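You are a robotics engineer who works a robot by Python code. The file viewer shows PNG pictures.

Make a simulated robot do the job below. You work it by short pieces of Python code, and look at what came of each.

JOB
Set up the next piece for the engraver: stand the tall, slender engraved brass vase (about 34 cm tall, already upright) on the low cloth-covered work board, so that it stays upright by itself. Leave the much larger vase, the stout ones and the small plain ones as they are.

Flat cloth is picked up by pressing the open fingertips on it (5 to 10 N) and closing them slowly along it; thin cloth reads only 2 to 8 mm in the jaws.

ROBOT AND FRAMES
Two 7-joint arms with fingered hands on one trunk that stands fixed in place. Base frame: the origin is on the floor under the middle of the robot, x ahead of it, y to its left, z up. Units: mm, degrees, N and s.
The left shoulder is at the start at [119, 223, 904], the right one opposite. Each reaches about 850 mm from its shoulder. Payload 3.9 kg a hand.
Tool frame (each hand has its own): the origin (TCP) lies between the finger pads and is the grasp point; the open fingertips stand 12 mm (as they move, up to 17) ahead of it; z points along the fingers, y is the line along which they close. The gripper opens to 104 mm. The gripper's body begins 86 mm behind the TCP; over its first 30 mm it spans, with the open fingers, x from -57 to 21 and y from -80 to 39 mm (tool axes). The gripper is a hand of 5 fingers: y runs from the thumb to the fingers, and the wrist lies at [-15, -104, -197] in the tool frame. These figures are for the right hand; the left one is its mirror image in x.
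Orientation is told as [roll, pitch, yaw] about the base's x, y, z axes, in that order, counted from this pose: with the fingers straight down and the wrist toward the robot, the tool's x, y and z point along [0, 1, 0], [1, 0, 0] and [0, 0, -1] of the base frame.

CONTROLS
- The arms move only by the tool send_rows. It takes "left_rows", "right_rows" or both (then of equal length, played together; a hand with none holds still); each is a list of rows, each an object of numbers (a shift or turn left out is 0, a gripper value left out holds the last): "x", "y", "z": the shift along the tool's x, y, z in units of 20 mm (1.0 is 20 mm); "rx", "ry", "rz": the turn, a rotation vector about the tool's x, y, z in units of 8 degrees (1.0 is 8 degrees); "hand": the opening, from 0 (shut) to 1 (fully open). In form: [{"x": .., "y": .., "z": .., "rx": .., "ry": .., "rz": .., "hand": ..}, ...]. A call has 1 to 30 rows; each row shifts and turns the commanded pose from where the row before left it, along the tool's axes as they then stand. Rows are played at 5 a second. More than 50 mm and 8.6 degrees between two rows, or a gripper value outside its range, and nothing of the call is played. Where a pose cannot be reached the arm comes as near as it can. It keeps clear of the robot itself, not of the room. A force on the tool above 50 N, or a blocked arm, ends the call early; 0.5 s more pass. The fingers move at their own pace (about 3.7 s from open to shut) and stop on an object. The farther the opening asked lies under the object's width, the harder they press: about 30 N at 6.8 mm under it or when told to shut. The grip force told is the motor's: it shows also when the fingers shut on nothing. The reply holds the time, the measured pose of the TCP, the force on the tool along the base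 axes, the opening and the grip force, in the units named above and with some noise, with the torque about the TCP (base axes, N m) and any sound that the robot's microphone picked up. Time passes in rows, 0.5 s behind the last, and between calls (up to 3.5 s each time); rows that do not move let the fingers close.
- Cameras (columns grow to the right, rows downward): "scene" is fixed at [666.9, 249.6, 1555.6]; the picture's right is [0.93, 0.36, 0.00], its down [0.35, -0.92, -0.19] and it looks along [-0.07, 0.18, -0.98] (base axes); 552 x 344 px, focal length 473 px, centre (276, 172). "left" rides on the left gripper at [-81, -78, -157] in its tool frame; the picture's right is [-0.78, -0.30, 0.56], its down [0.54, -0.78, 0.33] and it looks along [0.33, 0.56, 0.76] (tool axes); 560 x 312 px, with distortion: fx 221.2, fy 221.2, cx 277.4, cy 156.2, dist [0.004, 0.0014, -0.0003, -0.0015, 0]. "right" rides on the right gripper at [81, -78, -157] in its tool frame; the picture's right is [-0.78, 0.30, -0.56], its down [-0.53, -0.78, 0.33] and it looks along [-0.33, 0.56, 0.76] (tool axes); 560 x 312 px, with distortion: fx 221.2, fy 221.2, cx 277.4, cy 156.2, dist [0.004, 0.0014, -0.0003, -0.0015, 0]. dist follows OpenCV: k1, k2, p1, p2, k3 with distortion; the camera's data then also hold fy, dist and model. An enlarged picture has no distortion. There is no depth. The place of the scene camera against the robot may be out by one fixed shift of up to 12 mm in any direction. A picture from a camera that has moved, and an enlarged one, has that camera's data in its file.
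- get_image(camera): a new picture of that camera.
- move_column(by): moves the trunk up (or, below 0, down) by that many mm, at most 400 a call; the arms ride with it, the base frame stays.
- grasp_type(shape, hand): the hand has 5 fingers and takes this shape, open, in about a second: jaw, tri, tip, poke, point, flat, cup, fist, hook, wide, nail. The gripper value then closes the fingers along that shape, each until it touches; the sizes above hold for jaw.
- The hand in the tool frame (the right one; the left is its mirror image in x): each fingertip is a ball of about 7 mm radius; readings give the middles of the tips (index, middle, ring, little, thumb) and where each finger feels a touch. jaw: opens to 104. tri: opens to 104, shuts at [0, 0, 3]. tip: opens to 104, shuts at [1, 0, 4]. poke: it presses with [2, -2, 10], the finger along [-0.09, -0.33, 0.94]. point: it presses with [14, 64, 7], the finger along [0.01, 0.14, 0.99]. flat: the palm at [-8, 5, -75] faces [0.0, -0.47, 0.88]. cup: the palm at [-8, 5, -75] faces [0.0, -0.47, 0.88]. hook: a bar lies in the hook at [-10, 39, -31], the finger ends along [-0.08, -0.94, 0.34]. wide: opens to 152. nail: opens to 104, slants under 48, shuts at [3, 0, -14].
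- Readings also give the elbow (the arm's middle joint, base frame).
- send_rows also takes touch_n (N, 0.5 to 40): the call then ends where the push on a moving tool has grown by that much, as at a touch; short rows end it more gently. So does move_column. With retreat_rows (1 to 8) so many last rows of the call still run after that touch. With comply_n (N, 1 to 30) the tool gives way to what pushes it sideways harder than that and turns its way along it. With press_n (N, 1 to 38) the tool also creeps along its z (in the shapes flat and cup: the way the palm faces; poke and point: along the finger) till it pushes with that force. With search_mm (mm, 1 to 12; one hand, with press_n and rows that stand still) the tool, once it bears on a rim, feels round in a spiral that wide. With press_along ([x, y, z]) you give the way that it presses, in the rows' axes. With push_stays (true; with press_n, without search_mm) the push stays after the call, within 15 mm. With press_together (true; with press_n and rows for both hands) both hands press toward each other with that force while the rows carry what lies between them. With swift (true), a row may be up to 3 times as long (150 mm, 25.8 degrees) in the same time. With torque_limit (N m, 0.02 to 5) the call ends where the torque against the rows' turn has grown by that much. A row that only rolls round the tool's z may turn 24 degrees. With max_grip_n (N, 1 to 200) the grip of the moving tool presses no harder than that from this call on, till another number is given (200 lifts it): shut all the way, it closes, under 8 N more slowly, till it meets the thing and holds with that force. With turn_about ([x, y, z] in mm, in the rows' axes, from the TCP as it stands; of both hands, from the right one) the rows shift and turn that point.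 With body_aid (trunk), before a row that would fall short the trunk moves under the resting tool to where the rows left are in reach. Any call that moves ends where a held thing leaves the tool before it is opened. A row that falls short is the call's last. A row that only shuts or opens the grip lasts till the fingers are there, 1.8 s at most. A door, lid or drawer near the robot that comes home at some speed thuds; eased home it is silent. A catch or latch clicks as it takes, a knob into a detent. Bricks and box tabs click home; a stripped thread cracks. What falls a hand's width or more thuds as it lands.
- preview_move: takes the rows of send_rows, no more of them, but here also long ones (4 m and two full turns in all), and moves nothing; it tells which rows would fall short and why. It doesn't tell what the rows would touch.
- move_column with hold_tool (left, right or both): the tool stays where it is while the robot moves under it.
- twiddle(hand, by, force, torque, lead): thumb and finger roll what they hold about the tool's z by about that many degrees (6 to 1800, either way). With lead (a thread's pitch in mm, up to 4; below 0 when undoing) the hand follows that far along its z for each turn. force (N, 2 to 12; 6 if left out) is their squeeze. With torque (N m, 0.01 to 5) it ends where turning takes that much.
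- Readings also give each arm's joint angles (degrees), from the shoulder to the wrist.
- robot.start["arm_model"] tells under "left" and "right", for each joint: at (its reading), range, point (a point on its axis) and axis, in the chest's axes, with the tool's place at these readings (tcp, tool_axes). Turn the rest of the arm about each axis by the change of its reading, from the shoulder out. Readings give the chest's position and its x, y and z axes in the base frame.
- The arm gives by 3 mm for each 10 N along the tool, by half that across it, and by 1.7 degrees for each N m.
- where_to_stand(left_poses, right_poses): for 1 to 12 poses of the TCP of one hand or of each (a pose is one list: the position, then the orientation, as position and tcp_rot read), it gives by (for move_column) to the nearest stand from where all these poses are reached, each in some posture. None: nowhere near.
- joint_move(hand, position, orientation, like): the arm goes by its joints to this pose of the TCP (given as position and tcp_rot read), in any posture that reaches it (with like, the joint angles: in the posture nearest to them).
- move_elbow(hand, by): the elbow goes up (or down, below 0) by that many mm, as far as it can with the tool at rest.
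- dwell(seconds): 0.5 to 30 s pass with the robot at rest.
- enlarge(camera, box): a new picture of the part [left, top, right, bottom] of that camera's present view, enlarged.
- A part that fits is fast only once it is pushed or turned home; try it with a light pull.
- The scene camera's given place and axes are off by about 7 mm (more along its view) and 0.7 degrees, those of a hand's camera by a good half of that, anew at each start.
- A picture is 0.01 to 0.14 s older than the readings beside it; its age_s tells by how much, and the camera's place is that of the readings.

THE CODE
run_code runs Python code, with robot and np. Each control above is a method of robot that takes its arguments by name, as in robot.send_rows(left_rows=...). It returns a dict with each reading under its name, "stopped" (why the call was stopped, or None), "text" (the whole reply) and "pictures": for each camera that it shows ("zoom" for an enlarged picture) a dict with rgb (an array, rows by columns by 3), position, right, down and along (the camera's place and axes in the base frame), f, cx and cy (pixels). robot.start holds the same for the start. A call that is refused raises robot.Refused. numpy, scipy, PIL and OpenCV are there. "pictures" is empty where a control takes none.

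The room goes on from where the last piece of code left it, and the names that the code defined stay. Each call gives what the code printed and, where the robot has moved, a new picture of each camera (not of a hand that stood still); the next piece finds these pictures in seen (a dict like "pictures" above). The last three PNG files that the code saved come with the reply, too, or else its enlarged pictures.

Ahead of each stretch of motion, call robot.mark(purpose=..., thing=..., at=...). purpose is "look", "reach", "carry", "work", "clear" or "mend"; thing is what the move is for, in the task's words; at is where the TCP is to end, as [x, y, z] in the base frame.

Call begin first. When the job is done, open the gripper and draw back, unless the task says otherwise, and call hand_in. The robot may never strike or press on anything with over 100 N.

Request:
begin()

```text
The code runs in /workdir/runs/start0.
t: 0.0
left_position: [260.3, 349.8, 413.5]
left_tcp_rot: [-0.1, 0.0, 0.1]
left_contact_force: [0.4, 0.3, -0.2]
left_torque: [0.0, -0.02, 0.01]
left_gripper_width: 103.6
left_finger_force: 0.1
left_shape: jaw
left_fingertips: [[-5.6, 57.4, 3.0], [11.0, 59.2, 4.1], [28.1, 60.0, 0.3], [43.5, 56.8, -18.3], [0.4, -59.6, 1.3]]
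left_joint angles: [-38.3, 34.5, 11.3, 125.4, 13.7, -29.5, 23.5]
left_elbow: [-103.6, 412.3, 757.3]
right_position: [363.5, 58.2, 493.8]
right_tcp_rot: [0.0, -0.1, 0.0]
right_contact_force: [0.7, -0.1, 0.0]
right_torque: [0.0, -0.01, -0.01]
right_gripper_width: 103.9
right_finger_force: 0.0
right_shape: jaw
right_fingertips: [[5.9, 57.6, 3.1], [-11.3, 59.2, 4.1], [-28.7, 59.5, 0.0], [-43.6, 57.1, -19.2], [-0.3, -59.2, 2.3]]
right_joint angles: [11.8, -7.0, -53.6, 116.0, -40.2, -87.4, 41.7]
right_elbow: [70.0, -165.4, 584.3]
trunk travel left (down, up): [-56.0, 336.0]
chest position: [82.2, 2.5, 918.5]
chest axes: [[0.9224, -0.0007, -0.3863], [0.0, 1.0, -0.0018], [0.3863, 0.0017, 0.9224]]
at 0 s; pictures: scene, right, left
```

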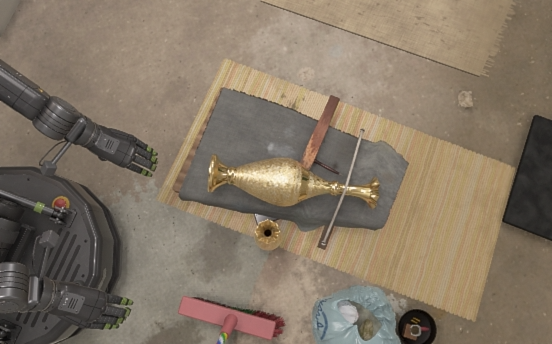

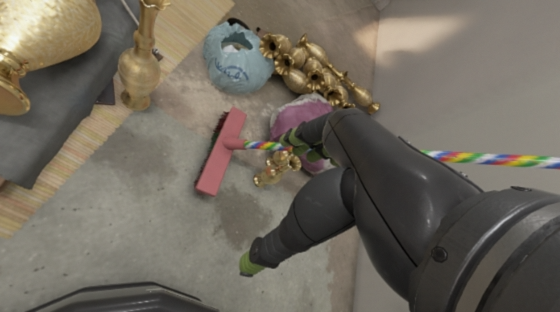

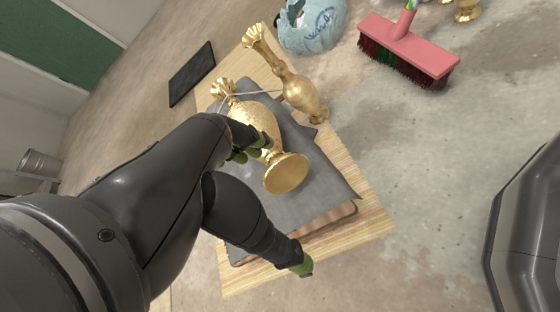

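```python
from PIL import Image
import cv2
print(robot.start.keys())
print(robot.start['arm_model'])
for k,p in robot.start['pictures'].items():
    print(k,{a:b for a,b in p.items() if a!='rgb'})
z1=robot.enlarge(camera='scene',box=[150,60,430,290])
z2=robot.enlarge(camera='left',box=[190,0,420,290])
z3=robot.enlarge(camera='right',box=[0,0,260,200])
```

```text
dict_keys(['stopped', 'text', 't', 'left_position', 'left_tcp_rot', 'left_contact_force', 'left_torque', 'left_gripper_width', 'left_finger_force', 'left_shape', 'left_fingertips', 'left_joint angles', 'left_elbow', 'right_position', 'right_tcp_rot', 'right_contact_force', 'right_torque', 'right_gripper_width', 'right_finger_force', 'right_shape', 'right_fingertips', 'right_joint angles', 'right_elbow', 'trunk travel left (down, up)', 'chest position', 'chest axes', 'pictures', 'arm_model'])
{'left': {'at': [-38.29, 34.45, 11.33, 125.37, 13.73, -29.45, 23.46], 'range': [[-66.0, 170.0], [-23.0, 147.0], [-147.0, 147.0], [2.0, 144.0], [-164.0, 164.0], [-115.0, 115.0], [-172.0, 172.0]], 'point': [[39.7, 151.9, 0.8], [39.6, 221.4, 0.9], [-10.6, 277.1, -62.6], [-111.1, 410.2, -221.2], [-15.0, 402.5, -242.6], [186.5, 362.5, -252.8], [234.0, 362.6, -280.5]], 'axis': [[0.0007, -1.0, -0.0017], [0.7849, 0.0016, -0.6196], [0.5114, -0.5665, 0.6463], [-0.1889, -0.8077, -0.5585], [-0.9796, 0.1946, 0.0499], [-0.1998, -0.9167, -0.346], [-0.8636, -0.0021, 0.5041]], 'slides': [False, False, False, False, False, False, False], 'tcp': [359.0, 348.0, -394.4], 'tool_axes': [[-0.001, 1.0, 0.0024], [0.9223, -0.0001, 0.3864], [0.3864, 0.0026, -0.9223]]}, 'right': {'at': [11.8, -6.99, -53.62, 116.03, -40.23, -87.43, 41.74], 'range': [[-66.0, 170.0], [-23.0, 147.0], [-147.0, 147.0], [2.0, 144.0], [-164.0, 164.0], [-115.0, 115.0], [-172.0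, 172.0]], 'point': [[39.9, -155.2, 0.3], [39.9, -224.7, 0.2], [59.9, -212.6, -95.3], [117.6, -168.3, -313.7], [166.2, -94.8, -269.0], [251.4, 41.7, -140.9], [298.9, 41.8, -168.7]], 'axis': [[0.0007, -1.0, -0.0017], [-0.9789, -0.0003, -0.2044], [0.2028, 0.1234, -0.9714], [0.8032, -0.5884, 0.0929], [0.4143, 0.6639, 0.6226], [0.3367, -0.7473, 0.5728], [0.8633, 0.0022, -0.5047]], 'slides': [False, False, False, False, False, False, False], 'tcp': [423.9, 57.2, -282.6], 'tool_axes': [[-0.001, 1.0, 0.0026], [0.9226, -0.0001, 0.3857], [0.3857, 0.0028, -0.9226]]}}
scene {'position': array([ 666.9,  249.6, 1555.6]), 'right': array([0.9342, 0.3567, 0.    ]), 'down': array([ 0.3499, -0.9164, -0.1942]), 'along': array([-0.0693,  0.1814, -0.981 ]), 'f': 472.6, 'cx': 276.0, 'cy': 172.0, 'age_s': 0.086}
right {'position': array([285.1, 140.8, 650.5]), 'right': array([ 0.297 , -0.7758,  0.5567]), 'down': array([-0.7768, -0.5354, -0.3316]), 'along': array([ 0.5553, -0.3339, -0.7617]), 'f': 221.2, 'cx': 277.4, 'cy': 156.2, 'fy': 221.2, 'dist': array([ 0.004 ,  0.0014, -0.0003, -0.0015,  0.    ]), 'model': 'radial', 'age_s': 0.102}
left {'position': array([182.4, 269. , 571.1]), 'right': array([-0.295 , -0.7781, -0.5547]), 'down': array([-0.7779,  0.5326, -0.3335]), 'along': array([ 0.5549,  0.3331, -0.7623]), 'f': 221.2, 'cx': 277.4, 'cy': 156.2, 'fy': 221.2, 'dist': array([ 0.004 ,  0.0014, -0.0003, -0.0015,  0.    ]), 'model': 'radial', 'age_s': 0.087}
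at 0 s; pictures: 002_zoom.png, 003_zoom.png, 004_zoom.png
```

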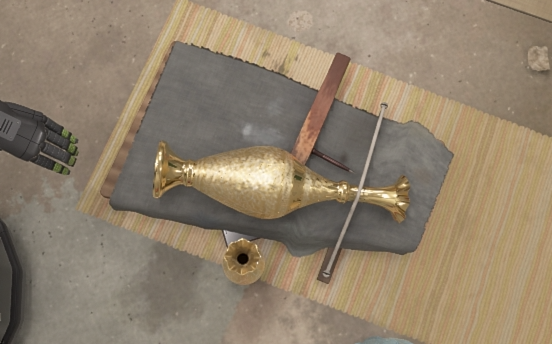

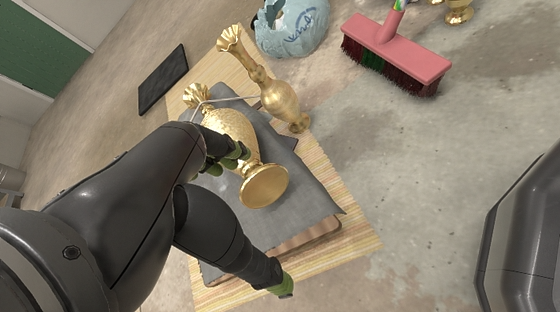

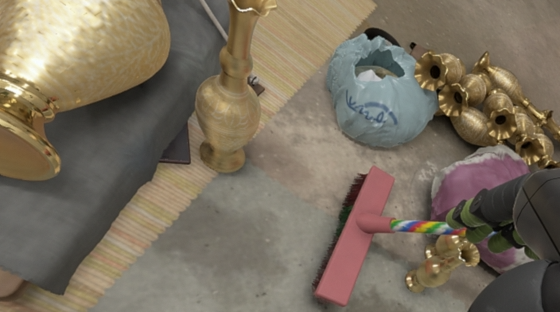

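```python
za=robot.enlarge(camera='scene',box=[222,200,314,258])
zb=robot.enlarge(camera='left',box=[220,10,350,135])
zc=robot.enlarge(camera='right',box=[80,0,200,120])
for z in (za,zb,zc):
    print({a:b for a,b in z['pictures']['zoom'].items() if a!='rgb'}, z['pictures']['zoom']['rgb'].shape)
```

```text
{'position': array([ 666.9,  249.6, 1555.6]), 'right': array([0.9342, 0.3567, 0.    ]), 'down': array([ 0.3499, -0.9164, -0.1942]), 'along': array([-0.0693,  0.1814, -0.981 ]), 'f': 2802.8, 'cx': 323.4, 'cy': -166.1, 'age_s': 0.086} (344, 552, 3)
{'position': array([182.4, 269. , 571.1]), 'right': array([-0.295 , -0.7781, -0.5547]), 'down': array([-0.7779,  0.5326, -0.3335]), 'along': array([ 0.5549,  0.3331, -0.7623]), 'f': 553.1, 'cx': 260.6, 'cy': 364.6, 'age_s': 0.087} (312, 560, 3)
{'position': array([285.1, 140.8, 650.5]), 'right': array([ 0.297 , -0.7758,  0.5567]), 'down': array([-0.7768, -0.5354, -0.3316]), 'along': array([ 0.5553, -0.3339, -0.7617]), 'f': 576.9, 'cx': 635.4, 'cy': 405.3, 'age_s': 0.102} (312, 560, 3)
at 0 s; pictures: 005_zoom.png, 006_zoom.png, 007_zoom.png
```

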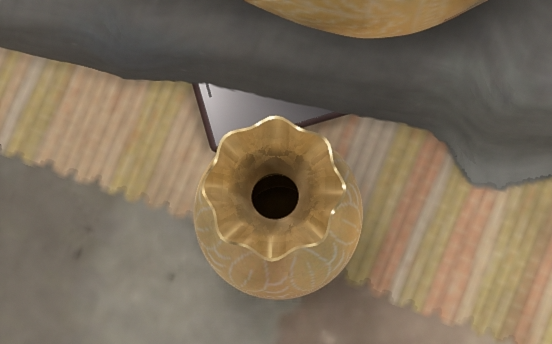

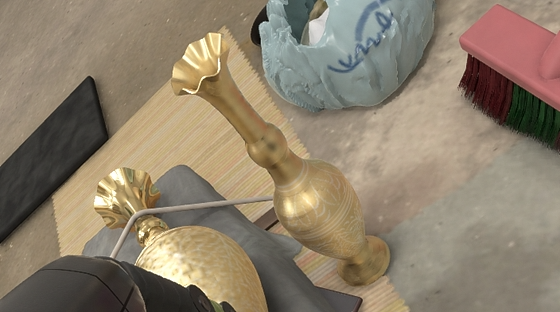

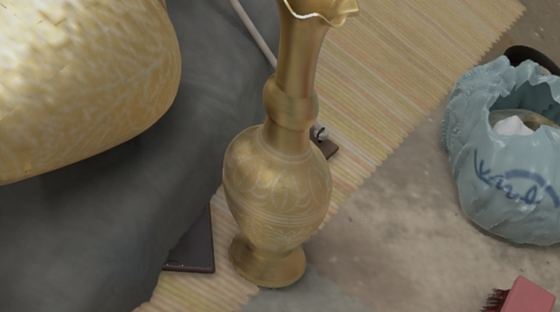

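```python
def ray(p,u,v):
    if 'dist' in p:
        K=np.array([[p['f'],0,p['cx']],[0,p.get('fy',p['f']),p['cy']],[0,0,1]])
        x,y=cv2.undistortPoints(np.array([[[u,v]]],float),K,np.array(p['dist']))[0,0]
    else:
        x=(u-p['cx'])/p['f'];y=(v-p['cy'])/p['f']
    d=np.array(p['along'])+x*np.array(p['right'])+y*np.array(p['down'])
    return np.array(p['position'],float),d/np.linalg.norm(d)
def onz(p,u,v,z):
    o,d=ray(p,u,v);return o+d*(z-o[2])/d[2]
def tri(*rs):
    A=np.zeros((3,3));b=np.zeros(3)
    for o,d in rs:
        M=np.eye(3)-np.outer(d,d);A+=M;b+=M@o
    X=np.linalg.solve(A,b)
    return X.round(1),[round(float(np.linalg.norm(np.cross(X-o,d))),1) for o,d in rs]
def proj(p,X):
    X=np.atleast_2d(X)-p['position']
    z=X@p['along'];x=X@p['right']/z;y=X@p['down']/z
    if 'dist' in p:
        k1,k2,p1,p2,k3=p['dist'];r2=x*x+y*y
        s=1+k1*r2+k2*r2*r2
        x,y=x*s+2*p1*x*y+p2*(r2+2*x*x),y*s+p1*(r2+2*y*y)+2*p2*x*y
    return np.c_[p['cx']+p['f']*x,p['cy']+p['f']*y]
A,B,C=[z['pictures']['zoom'] for z in (za,zb,zc)]
Z1,Z2,Z3=[z['pictures']['zoom'] for z in (z1,z2,z3)]
print('top',tri(ray(A,274,188),ray(B,199,64)))
print('knob',tri(ray(B,267,146),ray(C,291,98),ray(A,276,200)))
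print('belly',tri(ray(B,316,203),ray(C,277,180),ray(A,278,213)))
print('foot',tri(ray(B,364,260),ray(C,267,257)))
print(onz(B,364,260,5),onz(C,267,257,5))
zd=robot.enlarge(camera='left',box=[200,130,400,300])
ze=robot.enlarge(camera='scene',box=[160,75,340,215])
zf=robot.enlarge(camera='right',box=[0,60,160,240])
D,E,F=[z['pictures']['zoom'] for z in (zd,ze,zf)]
```

```text
top (array([616.8, 322.9, 347.9]), [2.1, 2.1])
knob (array([618.7, 322.1, 253.6]), [6.3, 7.8, 2.8])
belly (array([617.5, 322.3, 159.3]), [5.2, 5.9, 2.3])
foot (array([642.6, 330.3,  -1. ]), [0.8, 0.8])
[638.46744758 330.27813749   5.        ] [638.71763931 327.91907825   5.        ]
at 0 s; pictures: 008_zoom.png, 009_zoom.png, 010_zoom.png
```

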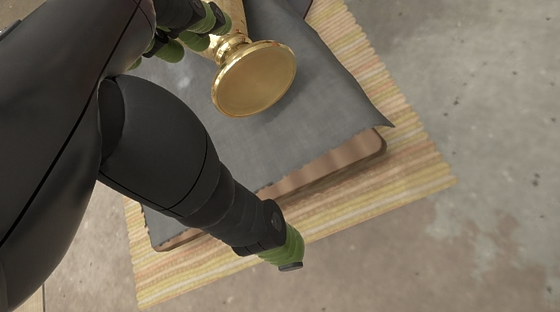

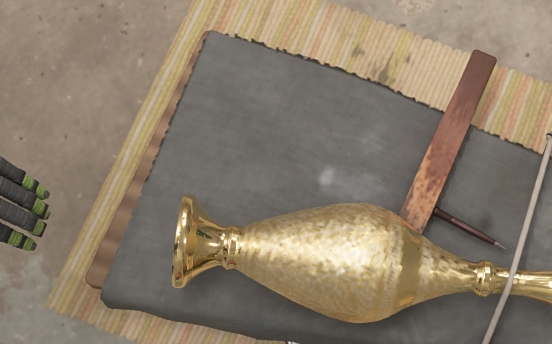

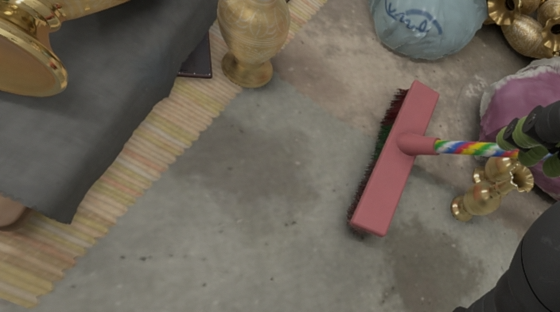

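```python
print('cloth corner near-right',tri(ray(D,395,127),ray(E,104,305),ray(F,71,222)))
print('wood corner near-right',tri(ray(D,383,148),ray(E,88,282),ray(F,15,222)))
print('wood corner near-left',tri(ray(D,155,249),ray(E,207,32)))
print('mat corner',tri(ray(D,456,183),ray(E,48,305),ray(F,32,307)))
print('mat corner left',tri(ray(D,137,311),ray(robot.start['pictures']['scene'],226,59)))
print('big foot',tri(ray(D,254,79),ray(E,181,241)))
print('phone corner',tri(ray(C,214,272),ray(B,362,298)), onz(A,213,152,10))
for n,(u,v) in dict(a=(211,32),b=(104,305),c=(442,112),d=(410,225),e=(470,130),spot=(290,130),belly=(345,203),bf=(186,196)).items():
    print(n,onz(E,u,v,70).round())
for n,(u,v) in dict(strip_end=(343,56),rod1=(384,105),rod2=(327,274),far1=(453,155),far2=(415,252),top=(403,199),belly=(265,182)).items():
    print(n,onz(Z1,u,v,70).round())
```

```text
cloth corner near-right (array([321.2, 327.7,  82. ]), [5.9, 10.4, 15.7])
wood corner near-right (array([299.2, 346.6, 115.1]), [5.6, 10.1, 15.3])
wood corner near-left (array([308.7, 707.8, 107.3]), [8.3, 8.3])
mat corner (array([244.3, 305.1,  49.8]), [5.2, 8.9, 12.4])
mat corner left (array([259.4, 840. ,  25.5]), [5.4, 5.4])
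big foot (array([398.6, 425.8, 208.4]), [3.0, 3.0])
phone corner (array([597.4, 356.3,  -5.6]), [1.4, 1.4]) [564.60490638 347.20817345  10.        ]
a [298. 728.  70.]
b [309. 334.  70.]
c [628. 733.  70.]
d [641. 574.  70.]
e [671. 723.  70.]
spot [448. 638.  70.]
belly [551. 571.  70.]
bf [353. 505.  70.]
strip_end [654. 828.  70.]
rod1 [775. 754.  70.]
rod2 [782. 367.  70.]
far1 [950. 702.  70.]
far2 [939. 475.  70.]
top [880. 573.  70.]
belly [593. 502.  70.]
at 0 s; pictures: none, as the robot has not moved
```

```python
S0,L0,R0=[robot.start['pictures'][k] for k in ('scene','left','right')]
print(onz(D,456,183,3),onz(E,48,305,3),onz(F,32,307,3))
print(onz(D,137,311,3),onz(S0,226,59,3))
def ortho(p,z,x0=150,x1=1050,y0=-100,y1=900,s=1.0):
    xs=np.arange(x0,x1,s);ys=np.arange(y1,y0,-s)
    X,Y=np.meshgrid(xs,ys)
    P=np.c_[X.ravel(),Y.ravel(),np.full(X.size,z)]
    uv=proj(p,P).astype(np.float32)-0.5
    return cv2.remap(np.ascontiguousarray(p['rgb']),uv[:,0].reshape(X.shape),uv[:,1].reshape(X.shape),cv2.INTER_CUBIC)
for n,p in zip('slr',(S0,L0,R0)):
    Image.fromarray(ortho(p,0)).save(f'o_{n}.png')
```

```text
[249.368189   313.95571115   3.        ] [222.41441165 310.77878819   3.        ] [250.08868472 307.60078515   3.        ]
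[266.61872148 858.43080049   3.        ] [248.58609187 852.28141439   3.        ]
at 0 s; pictures: o_s.png, o_l.png, o_r.png
```

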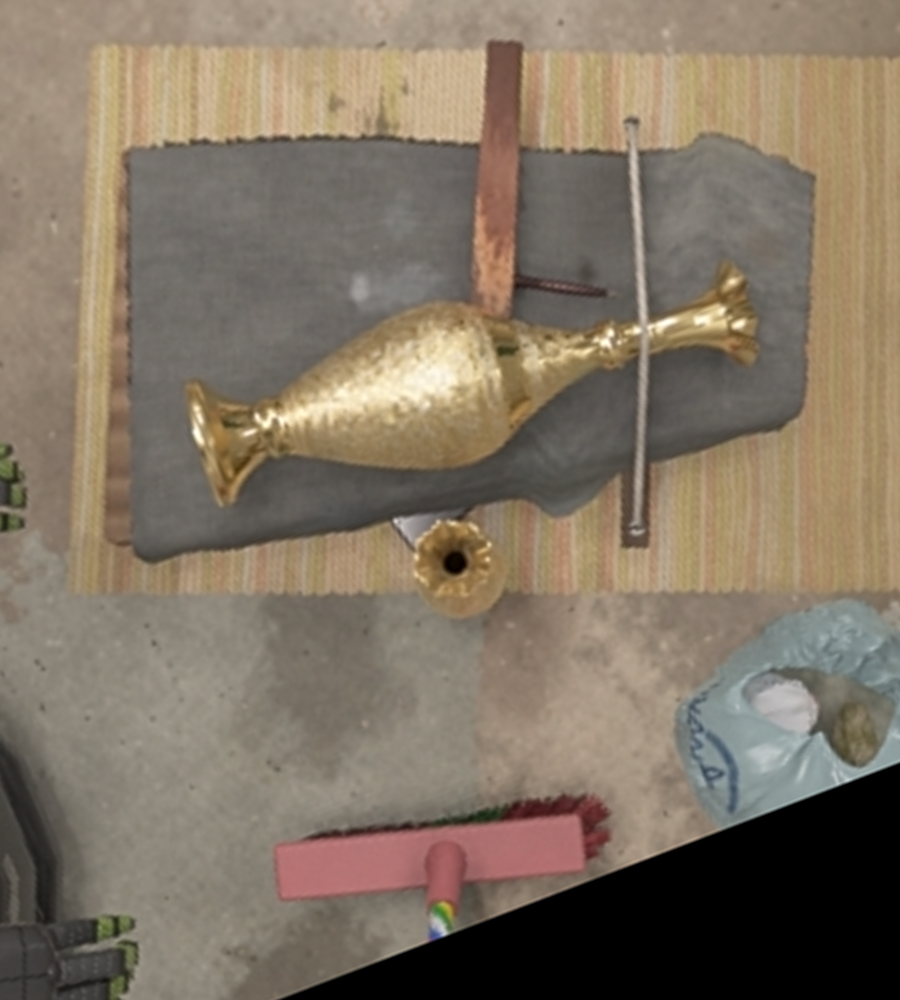

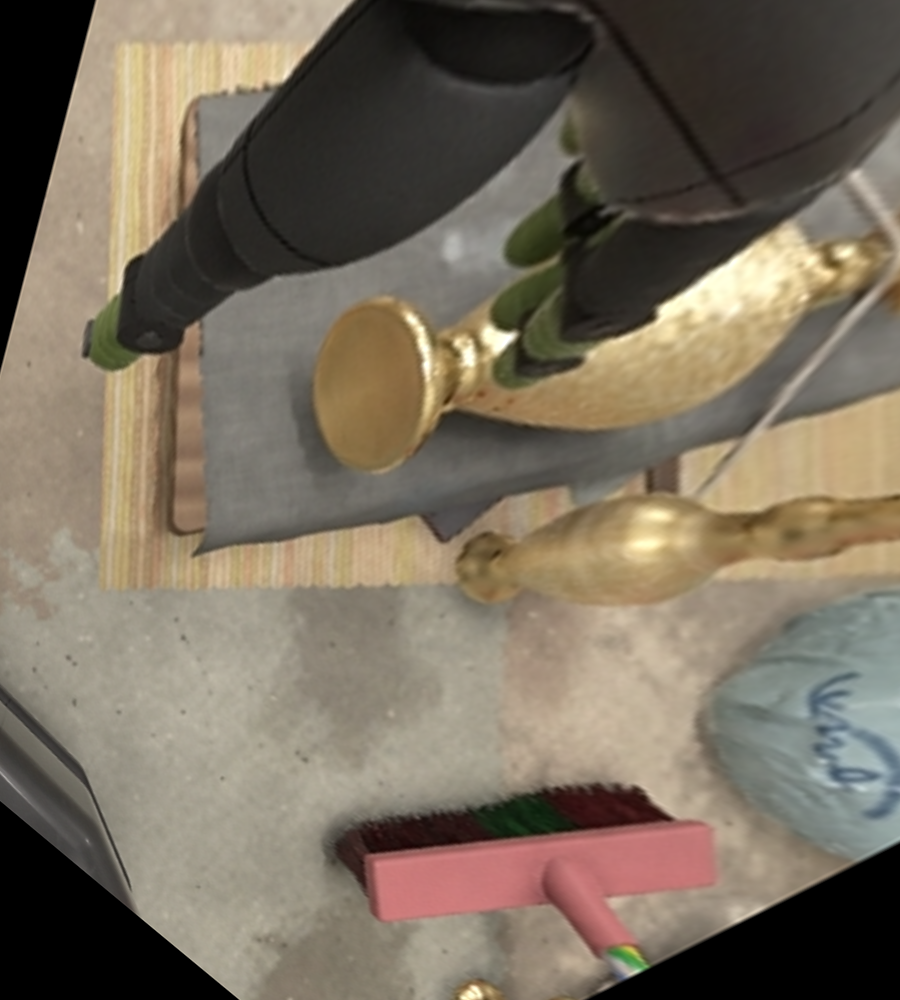

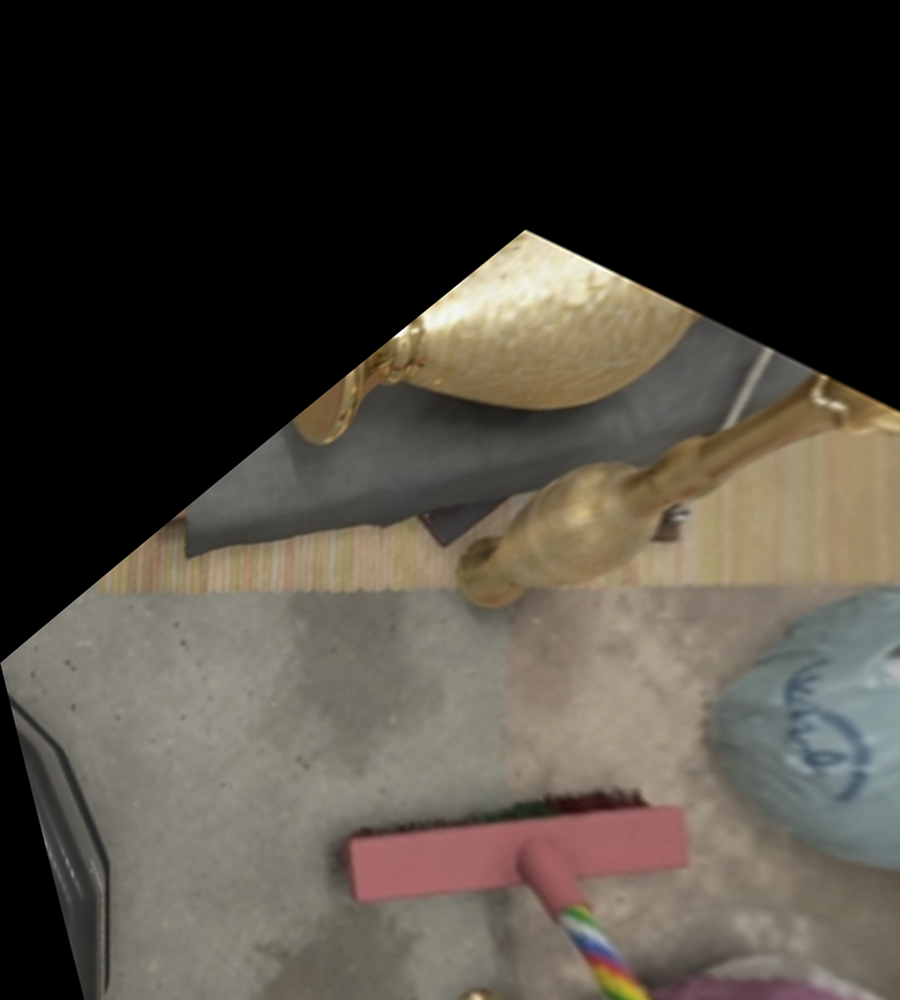

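```python
from scipy.optimize import least_squares
from scipy.spatial.transform import Rotation as Rot
def o2p(p,u,v): return tuple(proj(p,[150+u,900-v,0])[0])
def corr(p,c):
    q=dict(p);Rm=Rot.from_rotvec(np.radians(c[3:6])).as_matrix()
    q['position']=p['position']+c[:3]
    for k in('right','down','along'):q[k]=Rm@p[k]
    return q
O=lambda i,u,v:(i,(S0,L0,R0)[i],*o2p((S0,L0,R0)[i],u,v))
pts={
 'matc':([(1,D,456,183),(0,E,48,305),(2,F,32,307)],3),
 'matl':([O(0,92,46),O(1,116,42)],3),
 'phone':([(2,C,214,272),(1,B,362,298)],None),
 'sp1':([O(1,179,622),O(2,179,625)],0),
 'sp2':([O(1,187,639),O(2,187,643)],0),
 'sp3':([O(1,68,661),O(2,69,664)],0),
 'b1':([O(0,276,846),O(1,366,855),O(2,347,839)],None),
 'b2':([O(0,281,900),O(1,378,921),O(2,355,901)],None),
 'b3':([O(0,580,814),O(1,711,822),O(2,682,806)],None),
 'b4':([O(0,585,868),O(1,716,880),O(2,689,865)],None),
 'clothc':([(1,D,395,127),(0,E,104,305),(2,F,71,222)],None),
 'woodr':([(1,D,383,148),(0,E,88,282)],None),
 'woodl':([(1,D,155,249),(0,E,207,32)],None),
 'top':([(0,A,274,188),(1,B,199,64)],None),
 'knob':([(1,B,267,146),(2,C,291,98),(0,A,276,200)],None),
 'belly':([(1,B,316,203),(2,C,277,180),(0,A,278,213)],None),
 'foot':([(1,B,364,260),(2,C,267,257)],8),
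 'bigfoot':([(1,D,254,79),(0,E,181,241)],None),
}
names=list(pts)
X0=[tri(*[ray(p,u,v) for i,p,u,v in pts[n][0]])[0] for n in names]
def res(x):
    c=x[:18].reshape(3,6);r=list((c/np.array([[9,9,12,.5,.5,.5],[3,3,3,.3,.3,.3],[3,3,3,.3,.3,.3]])).ravel())
    for n,X in zip(names,x[18:].reshape(-1,3)):
        for i,p,u,v in pts[n][0]:
            r+=list((proj(corr(p,c[i]),X)[0]-[u,v])/p['f']*(473 if i==0 else 221)/0.7)
        if pts[n][1] is not None:r.append((X[2]-pts[n][1])/1.5)
    return np.array(r)
sol=least_squares(res,np.r_[np.zeros(18),np.ravel(X0)],loss='soft_l1')
CC=sol.x[:18].reshape(3,6);print(CC.round(2),sol.cost)
for n,X in zip(names,sol.x[18:].reshape(-1,3)):print(n,X.round(1))
zg=robot.enlarge(camera='scene',box=[90,130,182,188]);G=zg['pictures']['zoom']
def RM(rpy): return Rot.from_euler('xyz',rpy,degrees=True).as_matrix()@np.array([[0,1,0],[1,0,0],[0,0,-1.]])
st=robot.start
tips=np.array(st['left_position'])+np.array(st['left_fingertips'])@RM(st['left_tcp_rot']).T
im=G['rgb'].copy()
for u,v in proj(corr(G,CC[0]),tips):cv2.circle(im,(int(u),int(v)),4,(255,0,0),-1)
for u,v in proj(G,tips):cv2.circle(im,(int(u),int(v)),3,(0,0,255),-1)
Image.fromarray(im).save('g.png')
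Image.fromarray(cv2.resize(B['rgb'],None,fx=2.5,fy=2.5,interpolation=cv2.INTER_CUBIC)).save('b.png')
```

```text
[[ 7.82  1.2  -6.88  0.21 -0.78  0.62]
 [-1.02 -0.42  1.26 -0.17 -0.06 -0.17]
 [ 0.31  0.29 -0.64  0.12  0.11 -0.02]] 14.326887947095294
matc [249.9 310.6   2.4]
matl [267.2 851.7   3. ]
phone [588.3 351.7   9.1]
sp1 [3.282e+02 2.762e+02 2.000e-01]
sp2 [3.364e+02 2.586e+02 1.000e-01]
sp3 [2.178e+02 2.371e+02 1.000e-01]
b1 [470.1  71.8  78.7]
b2 [475.3  19.4  86.8]
b3 [755.5 103.1  89.5]
b4 [761.1  52.8  88.6]
clothc [335.3 336.9  23.9]
woodr [307.1 356.6  68.1]
woodl [321.4 721.   82.2]
top [640.4 325.9 337. ]
knob [640.6 328.1 234.9]
belly [640.2 328.6 134.7]
foot [636.  327.7   8.2]
bigfoot [418.  434.2 177.8]
at 0 s; pictures: g.png, b.png
```

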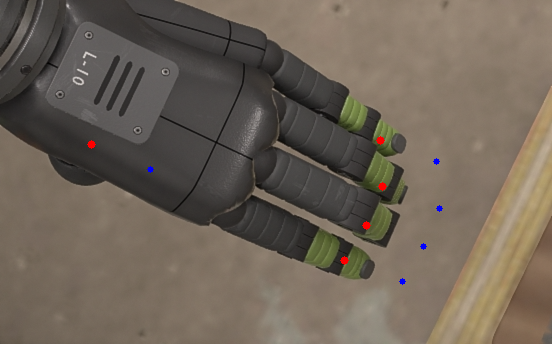

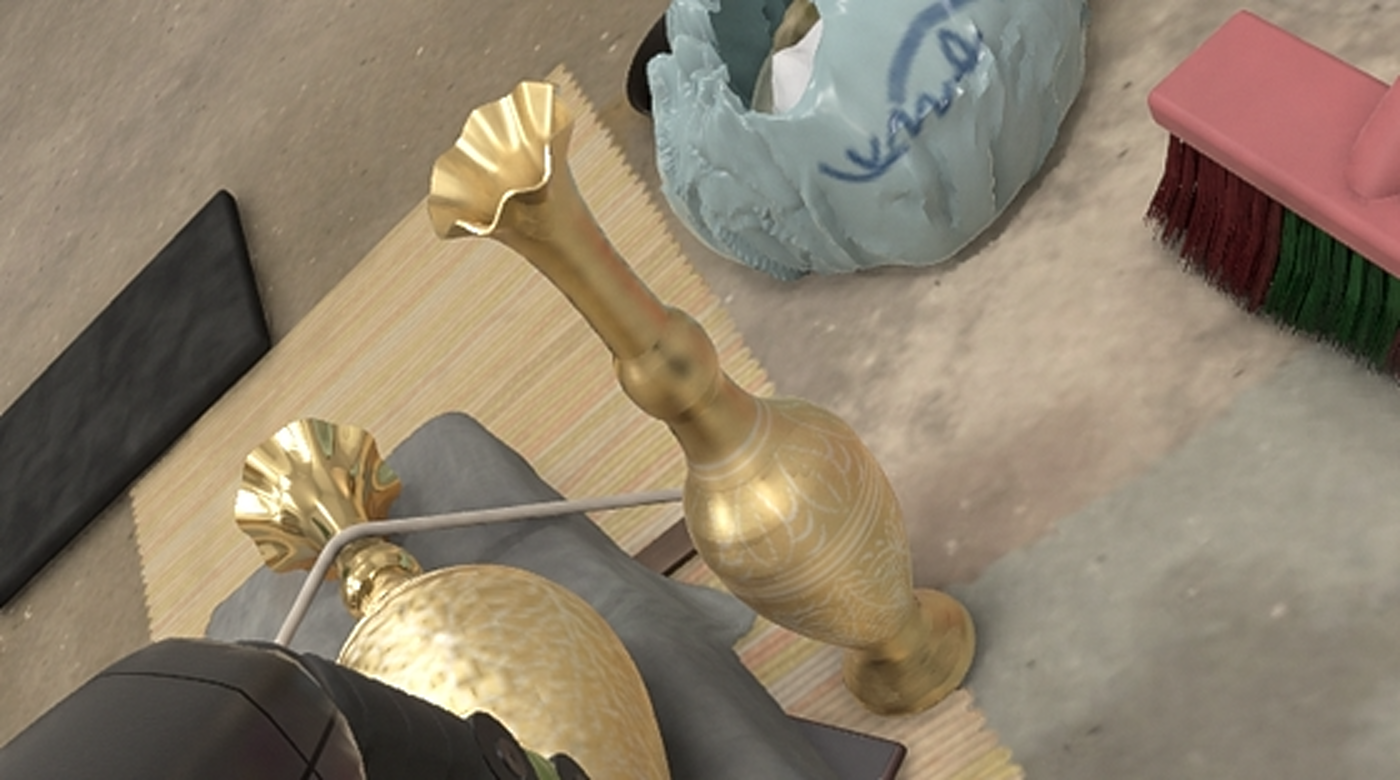

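```python
V=np.array([639.5,327.5,0])
def prof(p,V,s=0.4,z1=370,z0=-30):
    d=V-p['position'];d[2]=0;d/=np.linalg.norm(d);r=np.array([d[1],-d[0],0])
    a=np.arange(-80,80,s);z=np.arange(z1,z0,-s);Aa,Zz=np.meshgrid(a,z)
    P=V+Aa.ravel()[:,None]*r+Zz.ravel()[:,None]*np.array([0,0,1])
    uv=proj(p,P).astype(np.float32)-0.5
    im=cv2.remap(np.ascontiguousarray(p['rgb']),uv[:,0].reshape(Aa.shape),uv[:,1].reshape(Aa.shape),cv2.INTER_CUBIC)
    for zz in range(0,z1,20):
        y=int((z1-zz)/s);cv2.line(im,(0,y),(15,y),(0,0,255),1);cv2.putText(im,str(zz),(16,y+4),0,.4,(0,0,255))
        for aa in range(-40,41,10):cv2.circle(im,(int((aa+80)/s),y),1+(aa==0),(0,0,255),-1)
    return im
Image.fromarray(np.hstack([prof(corr(B,CC[1]),V),prof(corr(C,CC[2]),V)])).save('prof.png')
im=ortho(corr(Z1,CC[0]),80,200,1000,200,900,0.8)
for x in range(200,1000,50):
    for y in range(200,900,50):
        cv2.circle(im,(int((x-200)/.8),int((900-y)/.8)),2,(0,0,255),-1)
        if x%100==0 and y%100==0:cv2.putText(im,f'{x},{y}',(int((x-200)/.8)+3,int((900-y)/.8)-3),0,.35,(0,0,255))
Image.fromarray(im).save('plan.png')
zh=robot.enlarge(camera='scene',box=[195,82,325,170]);H=zh['pictures']['zoom']
h=np.clip((H['rgb'].astype(float)-60)*3,0,255).astype(np.uint8)
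Image.fromarray(cv2.resize(h,None,fx=2,fy=2)).save('h.png')
```

```text
at 0 s; pictures: prof.png, plan.png, h.png
```

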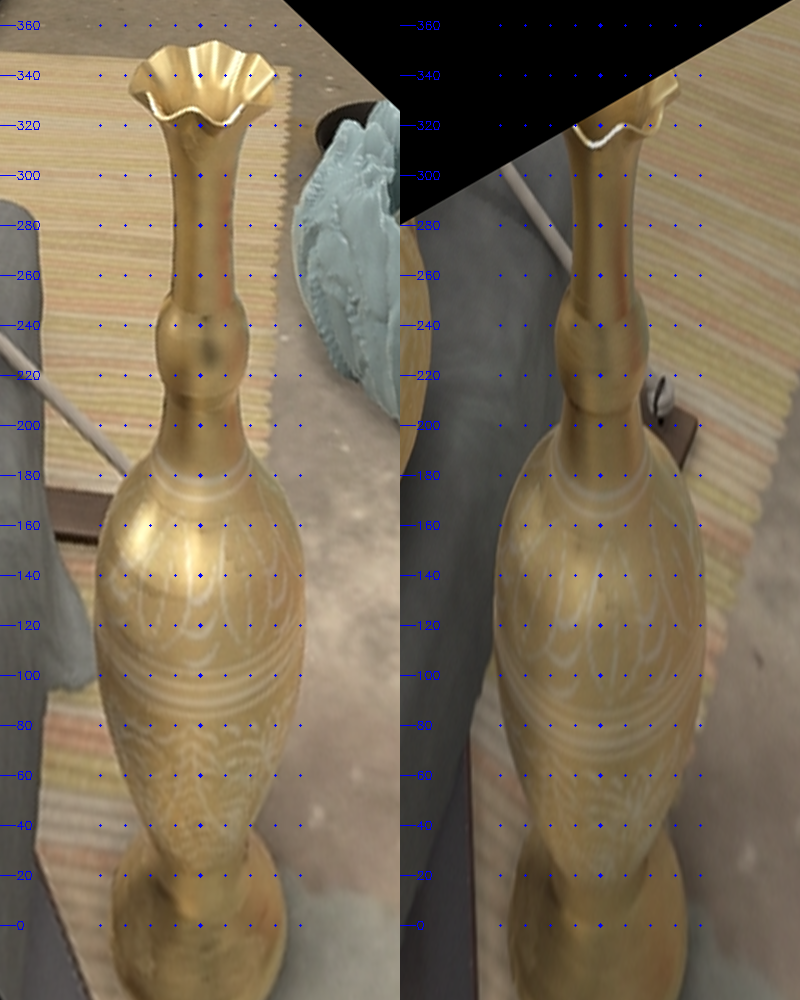

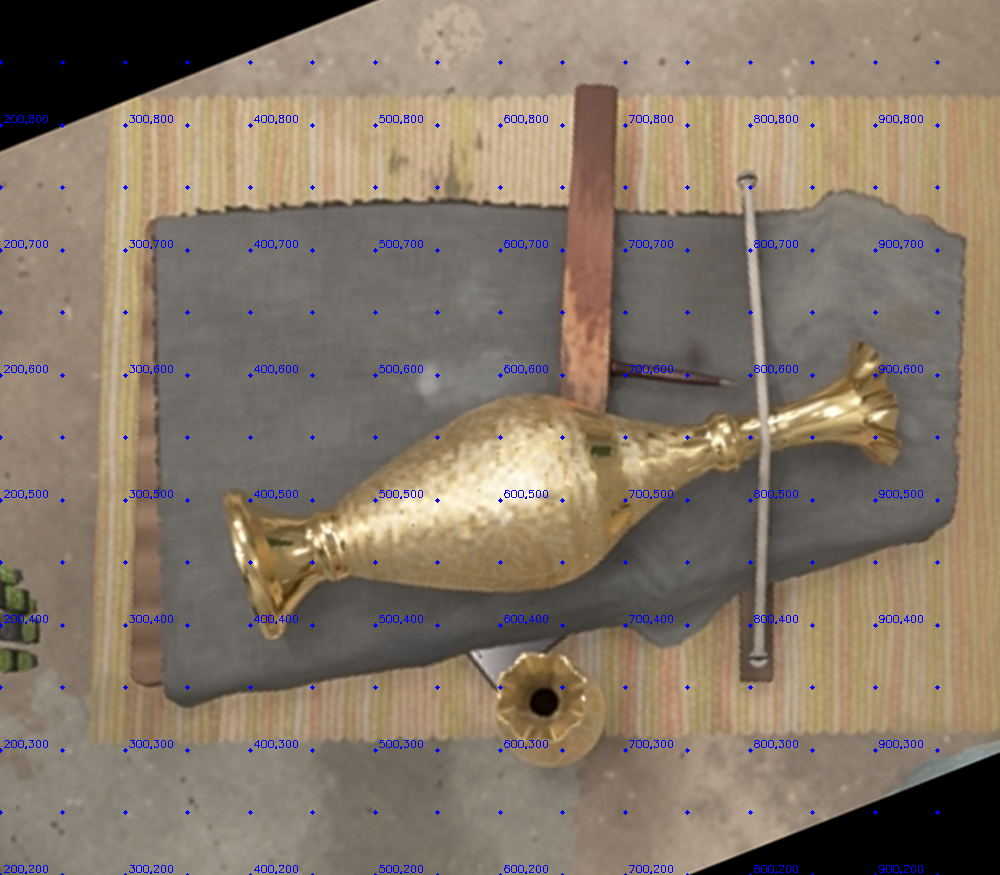

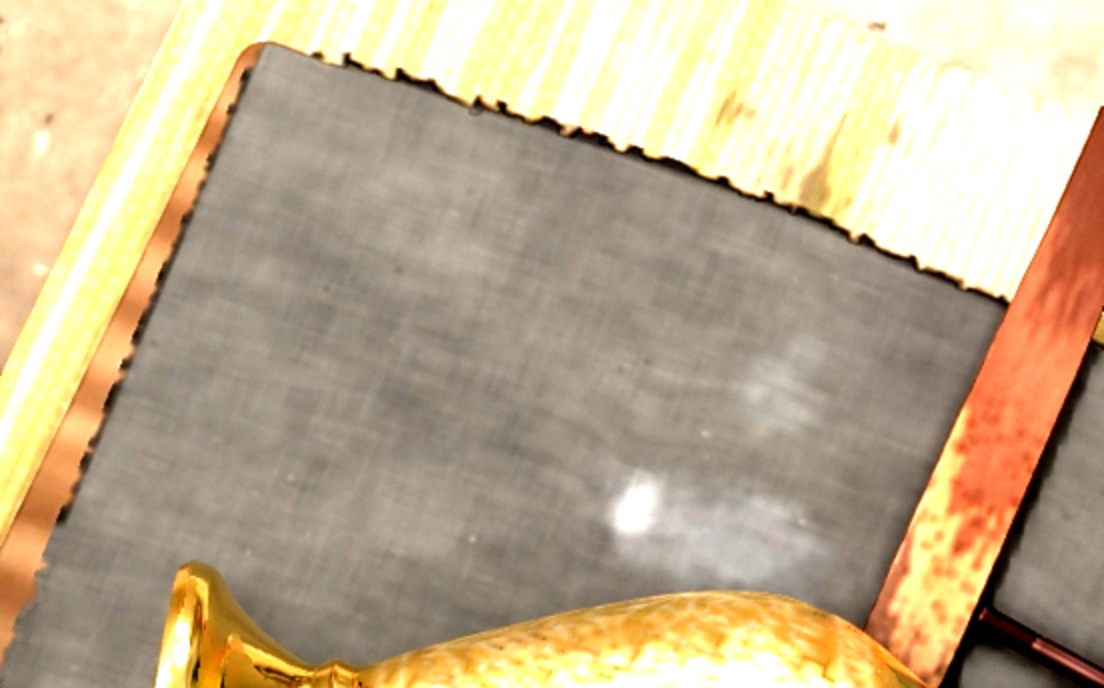

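```python
Sc,Lc,Rc=corr(S0,CC[0]),corr(L0,CC[1]),corr(R0,CC[2])
print('white spot',tri(ray(corr(H,CC[0]),318,254),ray(Lc,*o2p(L0,453,243))))
from scipy.spatial.transform import Slerp
def Rg(psi,t):
    t=np.radians(t);M=np.array([[-np.sin(t),0,-np.cos(t)],[0,1,0],[np.cos(t),0,-np.sin(t)]]).T
    return Rot.from_euler('z',psi,degrees=True).as_matrix()@M
def rpy(R): return Rot.from_matrix(R@np.array([[0,1,0],[1,0,0],[0,0,-1.]]).T).as_euler('xyz',degrees=True)
def pose(r): return np.array(r['left_position'],float),RM(r['left_tcp_rot'])
def torows(p,R,poses,hand=None):
    rows=[]
    for i,(q,Q) in enumerate(poses):
        d=R.T@(q-p)/20;w=np.degrees(Rot.from_matrix(R.T@Q).as_rotvec())/8
        row=dict(zip(('x','y','z','rx','ry','rz'),map(float,np.r_[d,w])))
        if hand is not None:row['hand']=float(hand[i] if np.ndim(hand) else hand)
        rows.append(row);p,R=q,Q
    return rows
def line(p,R,q,Q,n,ease=True):
    s=np.arange(1,n+1)/n
    if ease:s=(1-np.cos(np.pi*s))/2
    sl=Slerp([0,1],Rot.from_matrix([R,Q]))
    return [(p+(q-p)*a,sl(min(a,1)).as_matrix()) for a in s]
p0,Rs=pose(st)
g=V+[0,0,283]
for psi,t in((-20,25),(-20,30),(-20,35),(-20,40)):
    Q=Rg(psi,t);Q2=Rg(15,t)
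    pre=g-90*Q[:,2]
    ps=line(p0,Rs,pre,Q,12,False)+line(pre,Q,g,Q,3,False)+line(g,Q,g+[0,0,300],Q,4,False)+line(g+[0,0,300],Q,np.array([450,630,583]),Q2,6,False)+line(np.array([450,630,583]),Q2,np.array([450,630,360]),Q2,4,False)
    print(psi,t,robot.preview_move(left_rows=torows(p0,Rs,ps))['text'])
    print(robot.where_to_stand(left_poses=[[*map(float,g),*map(float,rpy(Q))]])['text'])
```

```text
white spot (array([542.4, 596.3,  84. ]), [1.0, 1.0])
-20 25 left hand would fall short: row 15 (row 15: the arm is stretched; short by 4.0 mm and 0.0 degrees; another posture of the arm reaches the last pose; with body_aid the robot looks for a place from which the rows are in reach)
left fingertips at the last pose, as now bent (base frame): [[442.0, 686.0, 367.0], [435.0, 686.0, 351.0], [424.0, 684.0, 337.0], [402.0, 675.0, 331.0], [468.0, 572.0, 361.0]]
by: None
-20 30 every row is in reach
left fingertips at the last pose, as now bent (base frame): [[442.0, 686.0, 365.0], [434.0, 685.0, 350.0], [422.0, 683.0, 337.0], [400.0, 674.0, 334.0], [468.0, 572.0, 361.0]]
by: None
-20 35 every row is in reach
left fingertips at the last pose, as now bent (base frame): [[441.0, 687.0, 365.0], [433.0, 685.0, 350.0], [420.0, 683.0, 339.0], [397.0, 674.0, 337.0], [468.0, 572.0, 360.0]]
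by: None
-20 40 every row is in reach
left fingertips at the last pose, as now bent (base frame): [[442.0, 686.0, 365.0], [432.0, 685.0, 351.0], [418.0, 682.0, 341.0], [396.0, 673.0, 341.0], [468.0, 572.0, 361.0]]
by: None
at 0 s; pictures: scene
```

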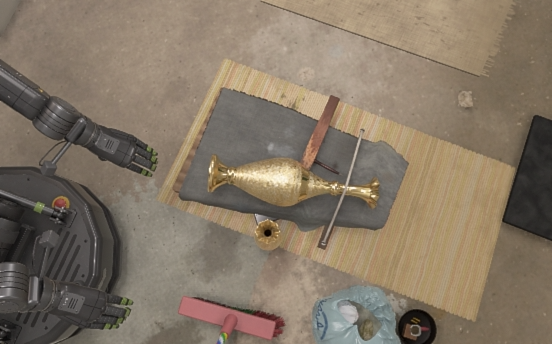

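```python
Q=Rg(-20,35);pre=g-90*Q[:,2]
robot.mark(purpose='reach',thing='tall slender engraved brass vase',at=[float(a) for a in g])
ps=line(p0,Rs,pre,Q,18)
r=robot.send_rows(left_rows=torows(p0,Rs,ps,np.linspace(1,0.8,18)))
print(r['text'])
```

```text
t: 4.2
left_position: [572.0, 351.1, 334.2]
left_tcp_rot: [-55.1, 0.1, 69.6]
left_contact_force: [0.2, -0.5, 0.2]
left_torque: [-0.01, 0.03, -0.02]
left_gripper_width: 82.8
left_finger_force: 0.0
left_shape: jaw
left_fingertips: [[-5.8, 48.4, 4.6], [11.1, 49.0, 3.9], [26.3, 49.1, -0.4], [42.1, 46.9, -13.7], [0.6, -49.5, 3.2]]
left_joint angles: [21.3, -4.7, 25.3, 69.6, 19.0, -3.8, 43.6]
left_elbow: [124.6, 206.5, 575.3]
right_position: [364.3, 59.0, 492.7]
right_tcp_rot: [0.0, 0.0, 0.0]
right_contact_force: [0.5, 0.0, -0.1]
right_torque: [0.03, 0.03, 0.01]
right_gripper_width: 103.9
right_finger_force: 0.0
right_shape: jaw
right_fingertips: [[5.9, 57.6, 3.1], [-11.3, 59.2, 4.1], [-28.7, 59.5, 0.0], [-43.6, 57.1, -19.2], [-0.3, -59.2, 2.3]]
right_joint angles: [11.8, -7.1, -53.7, 115.9, -40.4, -87.4, 41.8]
right_elbow: [70.0, -165.4, 584.3]
left joints allow a turn about the tool's z of: [80.0, -10.0]
trunk travel left (down, up): [-56.0, 336.0]
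chest position: [83.6, 1.4, 917.6]
chest axes: [[0.9218, -0.0004, -0.3875], [0.0, 1.0, -0.0011], [0.3875, 0.001, 0.9218]]
at 4 s; pictures: scene, left
```

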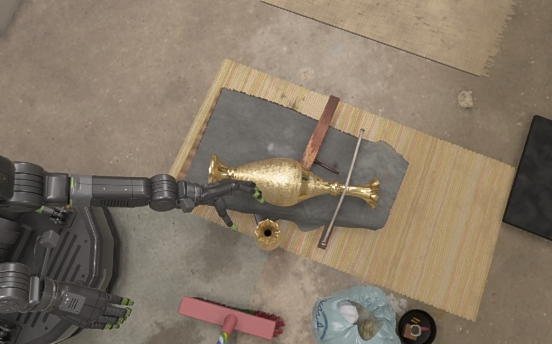

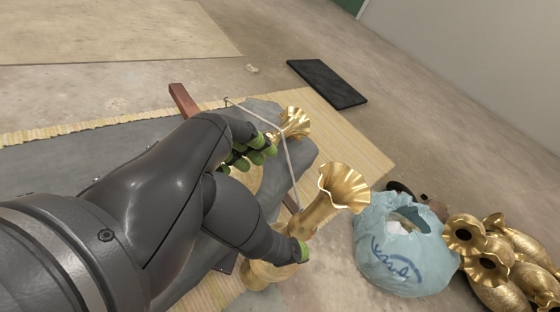

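```python
L1=seen['left']
def corrL(p):
    M0=np.c_[L0['right'],L0['down'],L0['along']];M=np.c_[p['right'],p['down'],p['along']];T=M@M0.T
    return corr(p,np.r_[T@CC[1][:3],T@CC[1][3:]])
I=robot.enlarge(camera='left',box=[220,145,390,300])['pictures']['zoom']
J=robot.enlarge(camera='scene',box=[195,170,315,260])['pictures']['zoom']
Image.fromarray(np.hstack([prof(corrL(I),V),prof(I,V)])).save('prof.png')
p,R=pose(r)
im=cv2.resize(J['rgb'],None,fx=2,fy=2,interpolation=cv2.INTER_CUBIC)
for u,v in proj(corr(J,CC[0]),np.r_[p+np.array(r['left_fingertips'])@R.T,[V+[0,0,337],V+[0,0,283],p]]):cv2.circle(im,(int(2*u),int(2*v)),3,(255,0,0),-1)
Image.fromarray(im).save('g.png')
Image.fromarray(I['rgb']).save('i.png')
```

```text
at 4 s; pictures: prof.png, g.png, i.png
```

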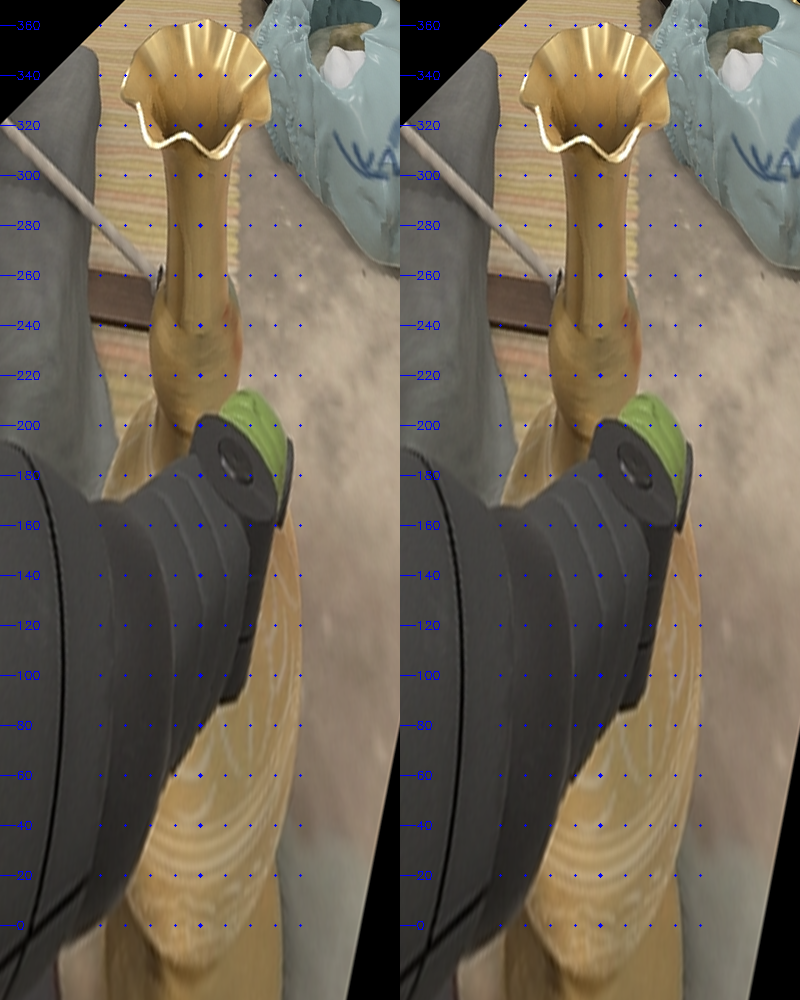

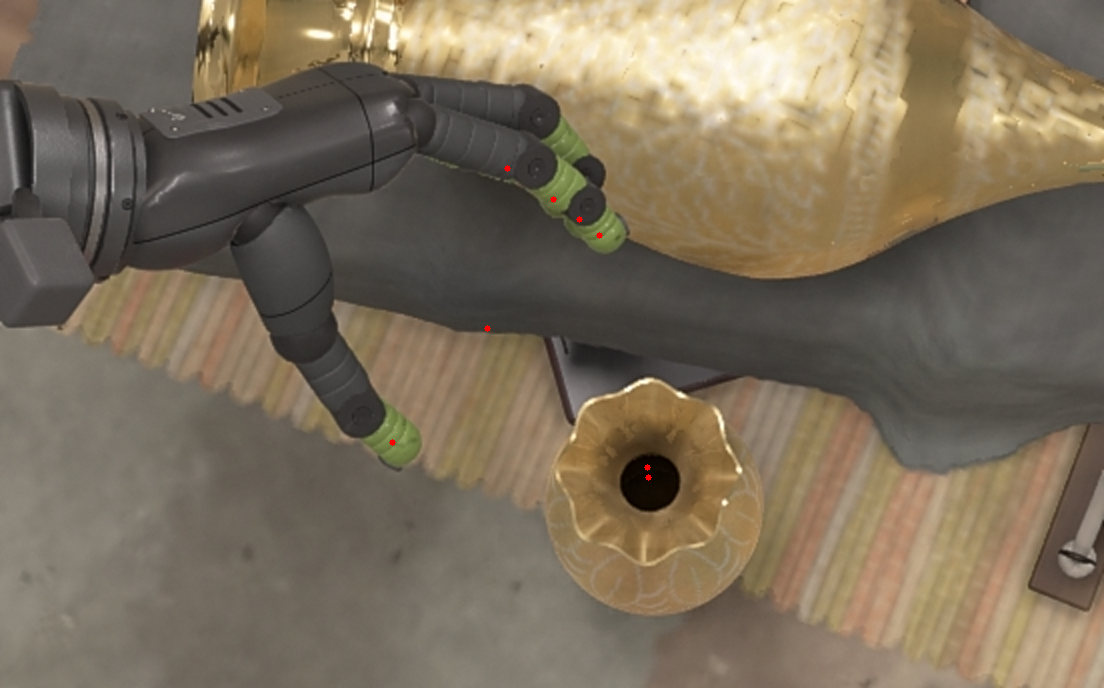

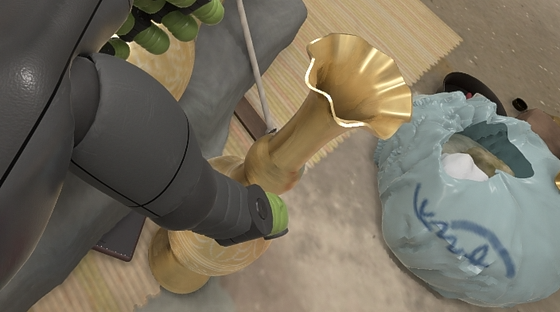

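```python
V=np.array([639,328.5,0]);g=np.array([638,329,284.])
robot.mark(purpose='reach',thing='tall slender engraved brass vase',at=[float(a) for a in g])
p,R=pose(r)
r=robot.send_rows(left_rows=torows(p,R,line(p,R,g,Q,9),np.linspace(0.77,0.45,9)))
print(r['text'])
def look():
    global I,J
    I=robot.enlarge(camera='left',box=[190,70,390,260])['pictures']['zoom']
    u,v=proj(Sc,np.array(r['left_position']))[0]
    J=robot.enlarge(camera='scene',box=[int(u-55),int(v-35),int(u+45),int(v+35)])['pictures']['zoom']
look()
```

```text
t: 7.2
left_position: [637.0, 330.2, 284.8]
left_tcp_rot: [-54.7, -0.2, 70.0]
left_contact_force: [-0.1, -0.7, -0.8]
left_torque: [-0.01, 0.06, -0.01]
left_gripper_width: 46.4
left_finger_force: 0.0
left_shape: jaw
left_fingertips: [[-6.3, 30.1, 4.2], [11.3, 30.9, 3.5], [27.1, 30.7, 0.2], [42.6, 32.4, -12.1], [0.1, -31.2, 3.0]]
left_joint angles: [38.6, -0.5, 22.6, 36.4, 18.3, 12.7, 43.7]
left_elbow: [226.8, 227.1, 593.1]
right_position: [364.3, 59.0, 492.6]
right_tcp_rot: [0.0, 0.0, 0.0]
right_contact_force: [-0.4, -0.4, -0.9]
right_torque: [0.01, 0.0, -0.01]
right_gripper_width: 103.9
right_finger_force: 0.0
right_shape: jaw
right_fingertips: [[5.9, 57.6, 3.1], [-11.3, 59.2, 4.1], [-28.7, 59.5, 0.0], [-43.6, 57.1, -19.2], [-0.3, -59.2, 2.3]]
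right_joint angles: [11.8, -7.1, -53.7, 115.9, -40.4, -87.5, 41.8]
right_elbow: [70.0, -165.4, 584.3]
left joints allow a turn about the tool's z of: [20.0, -120.0]
trunk travel left (down, up): [-56.0, 336.0]
chest position: [84.0, 1.4, 917.5]
chest axes: [[0.9217, -0.0004, -0.3879], [0.0, 1.0, -0.0011], [0.3879, 0.001, 0.9217]]
at 7 s; pictures: scene, left, 027_zoom.png, 028_zoom.png
```

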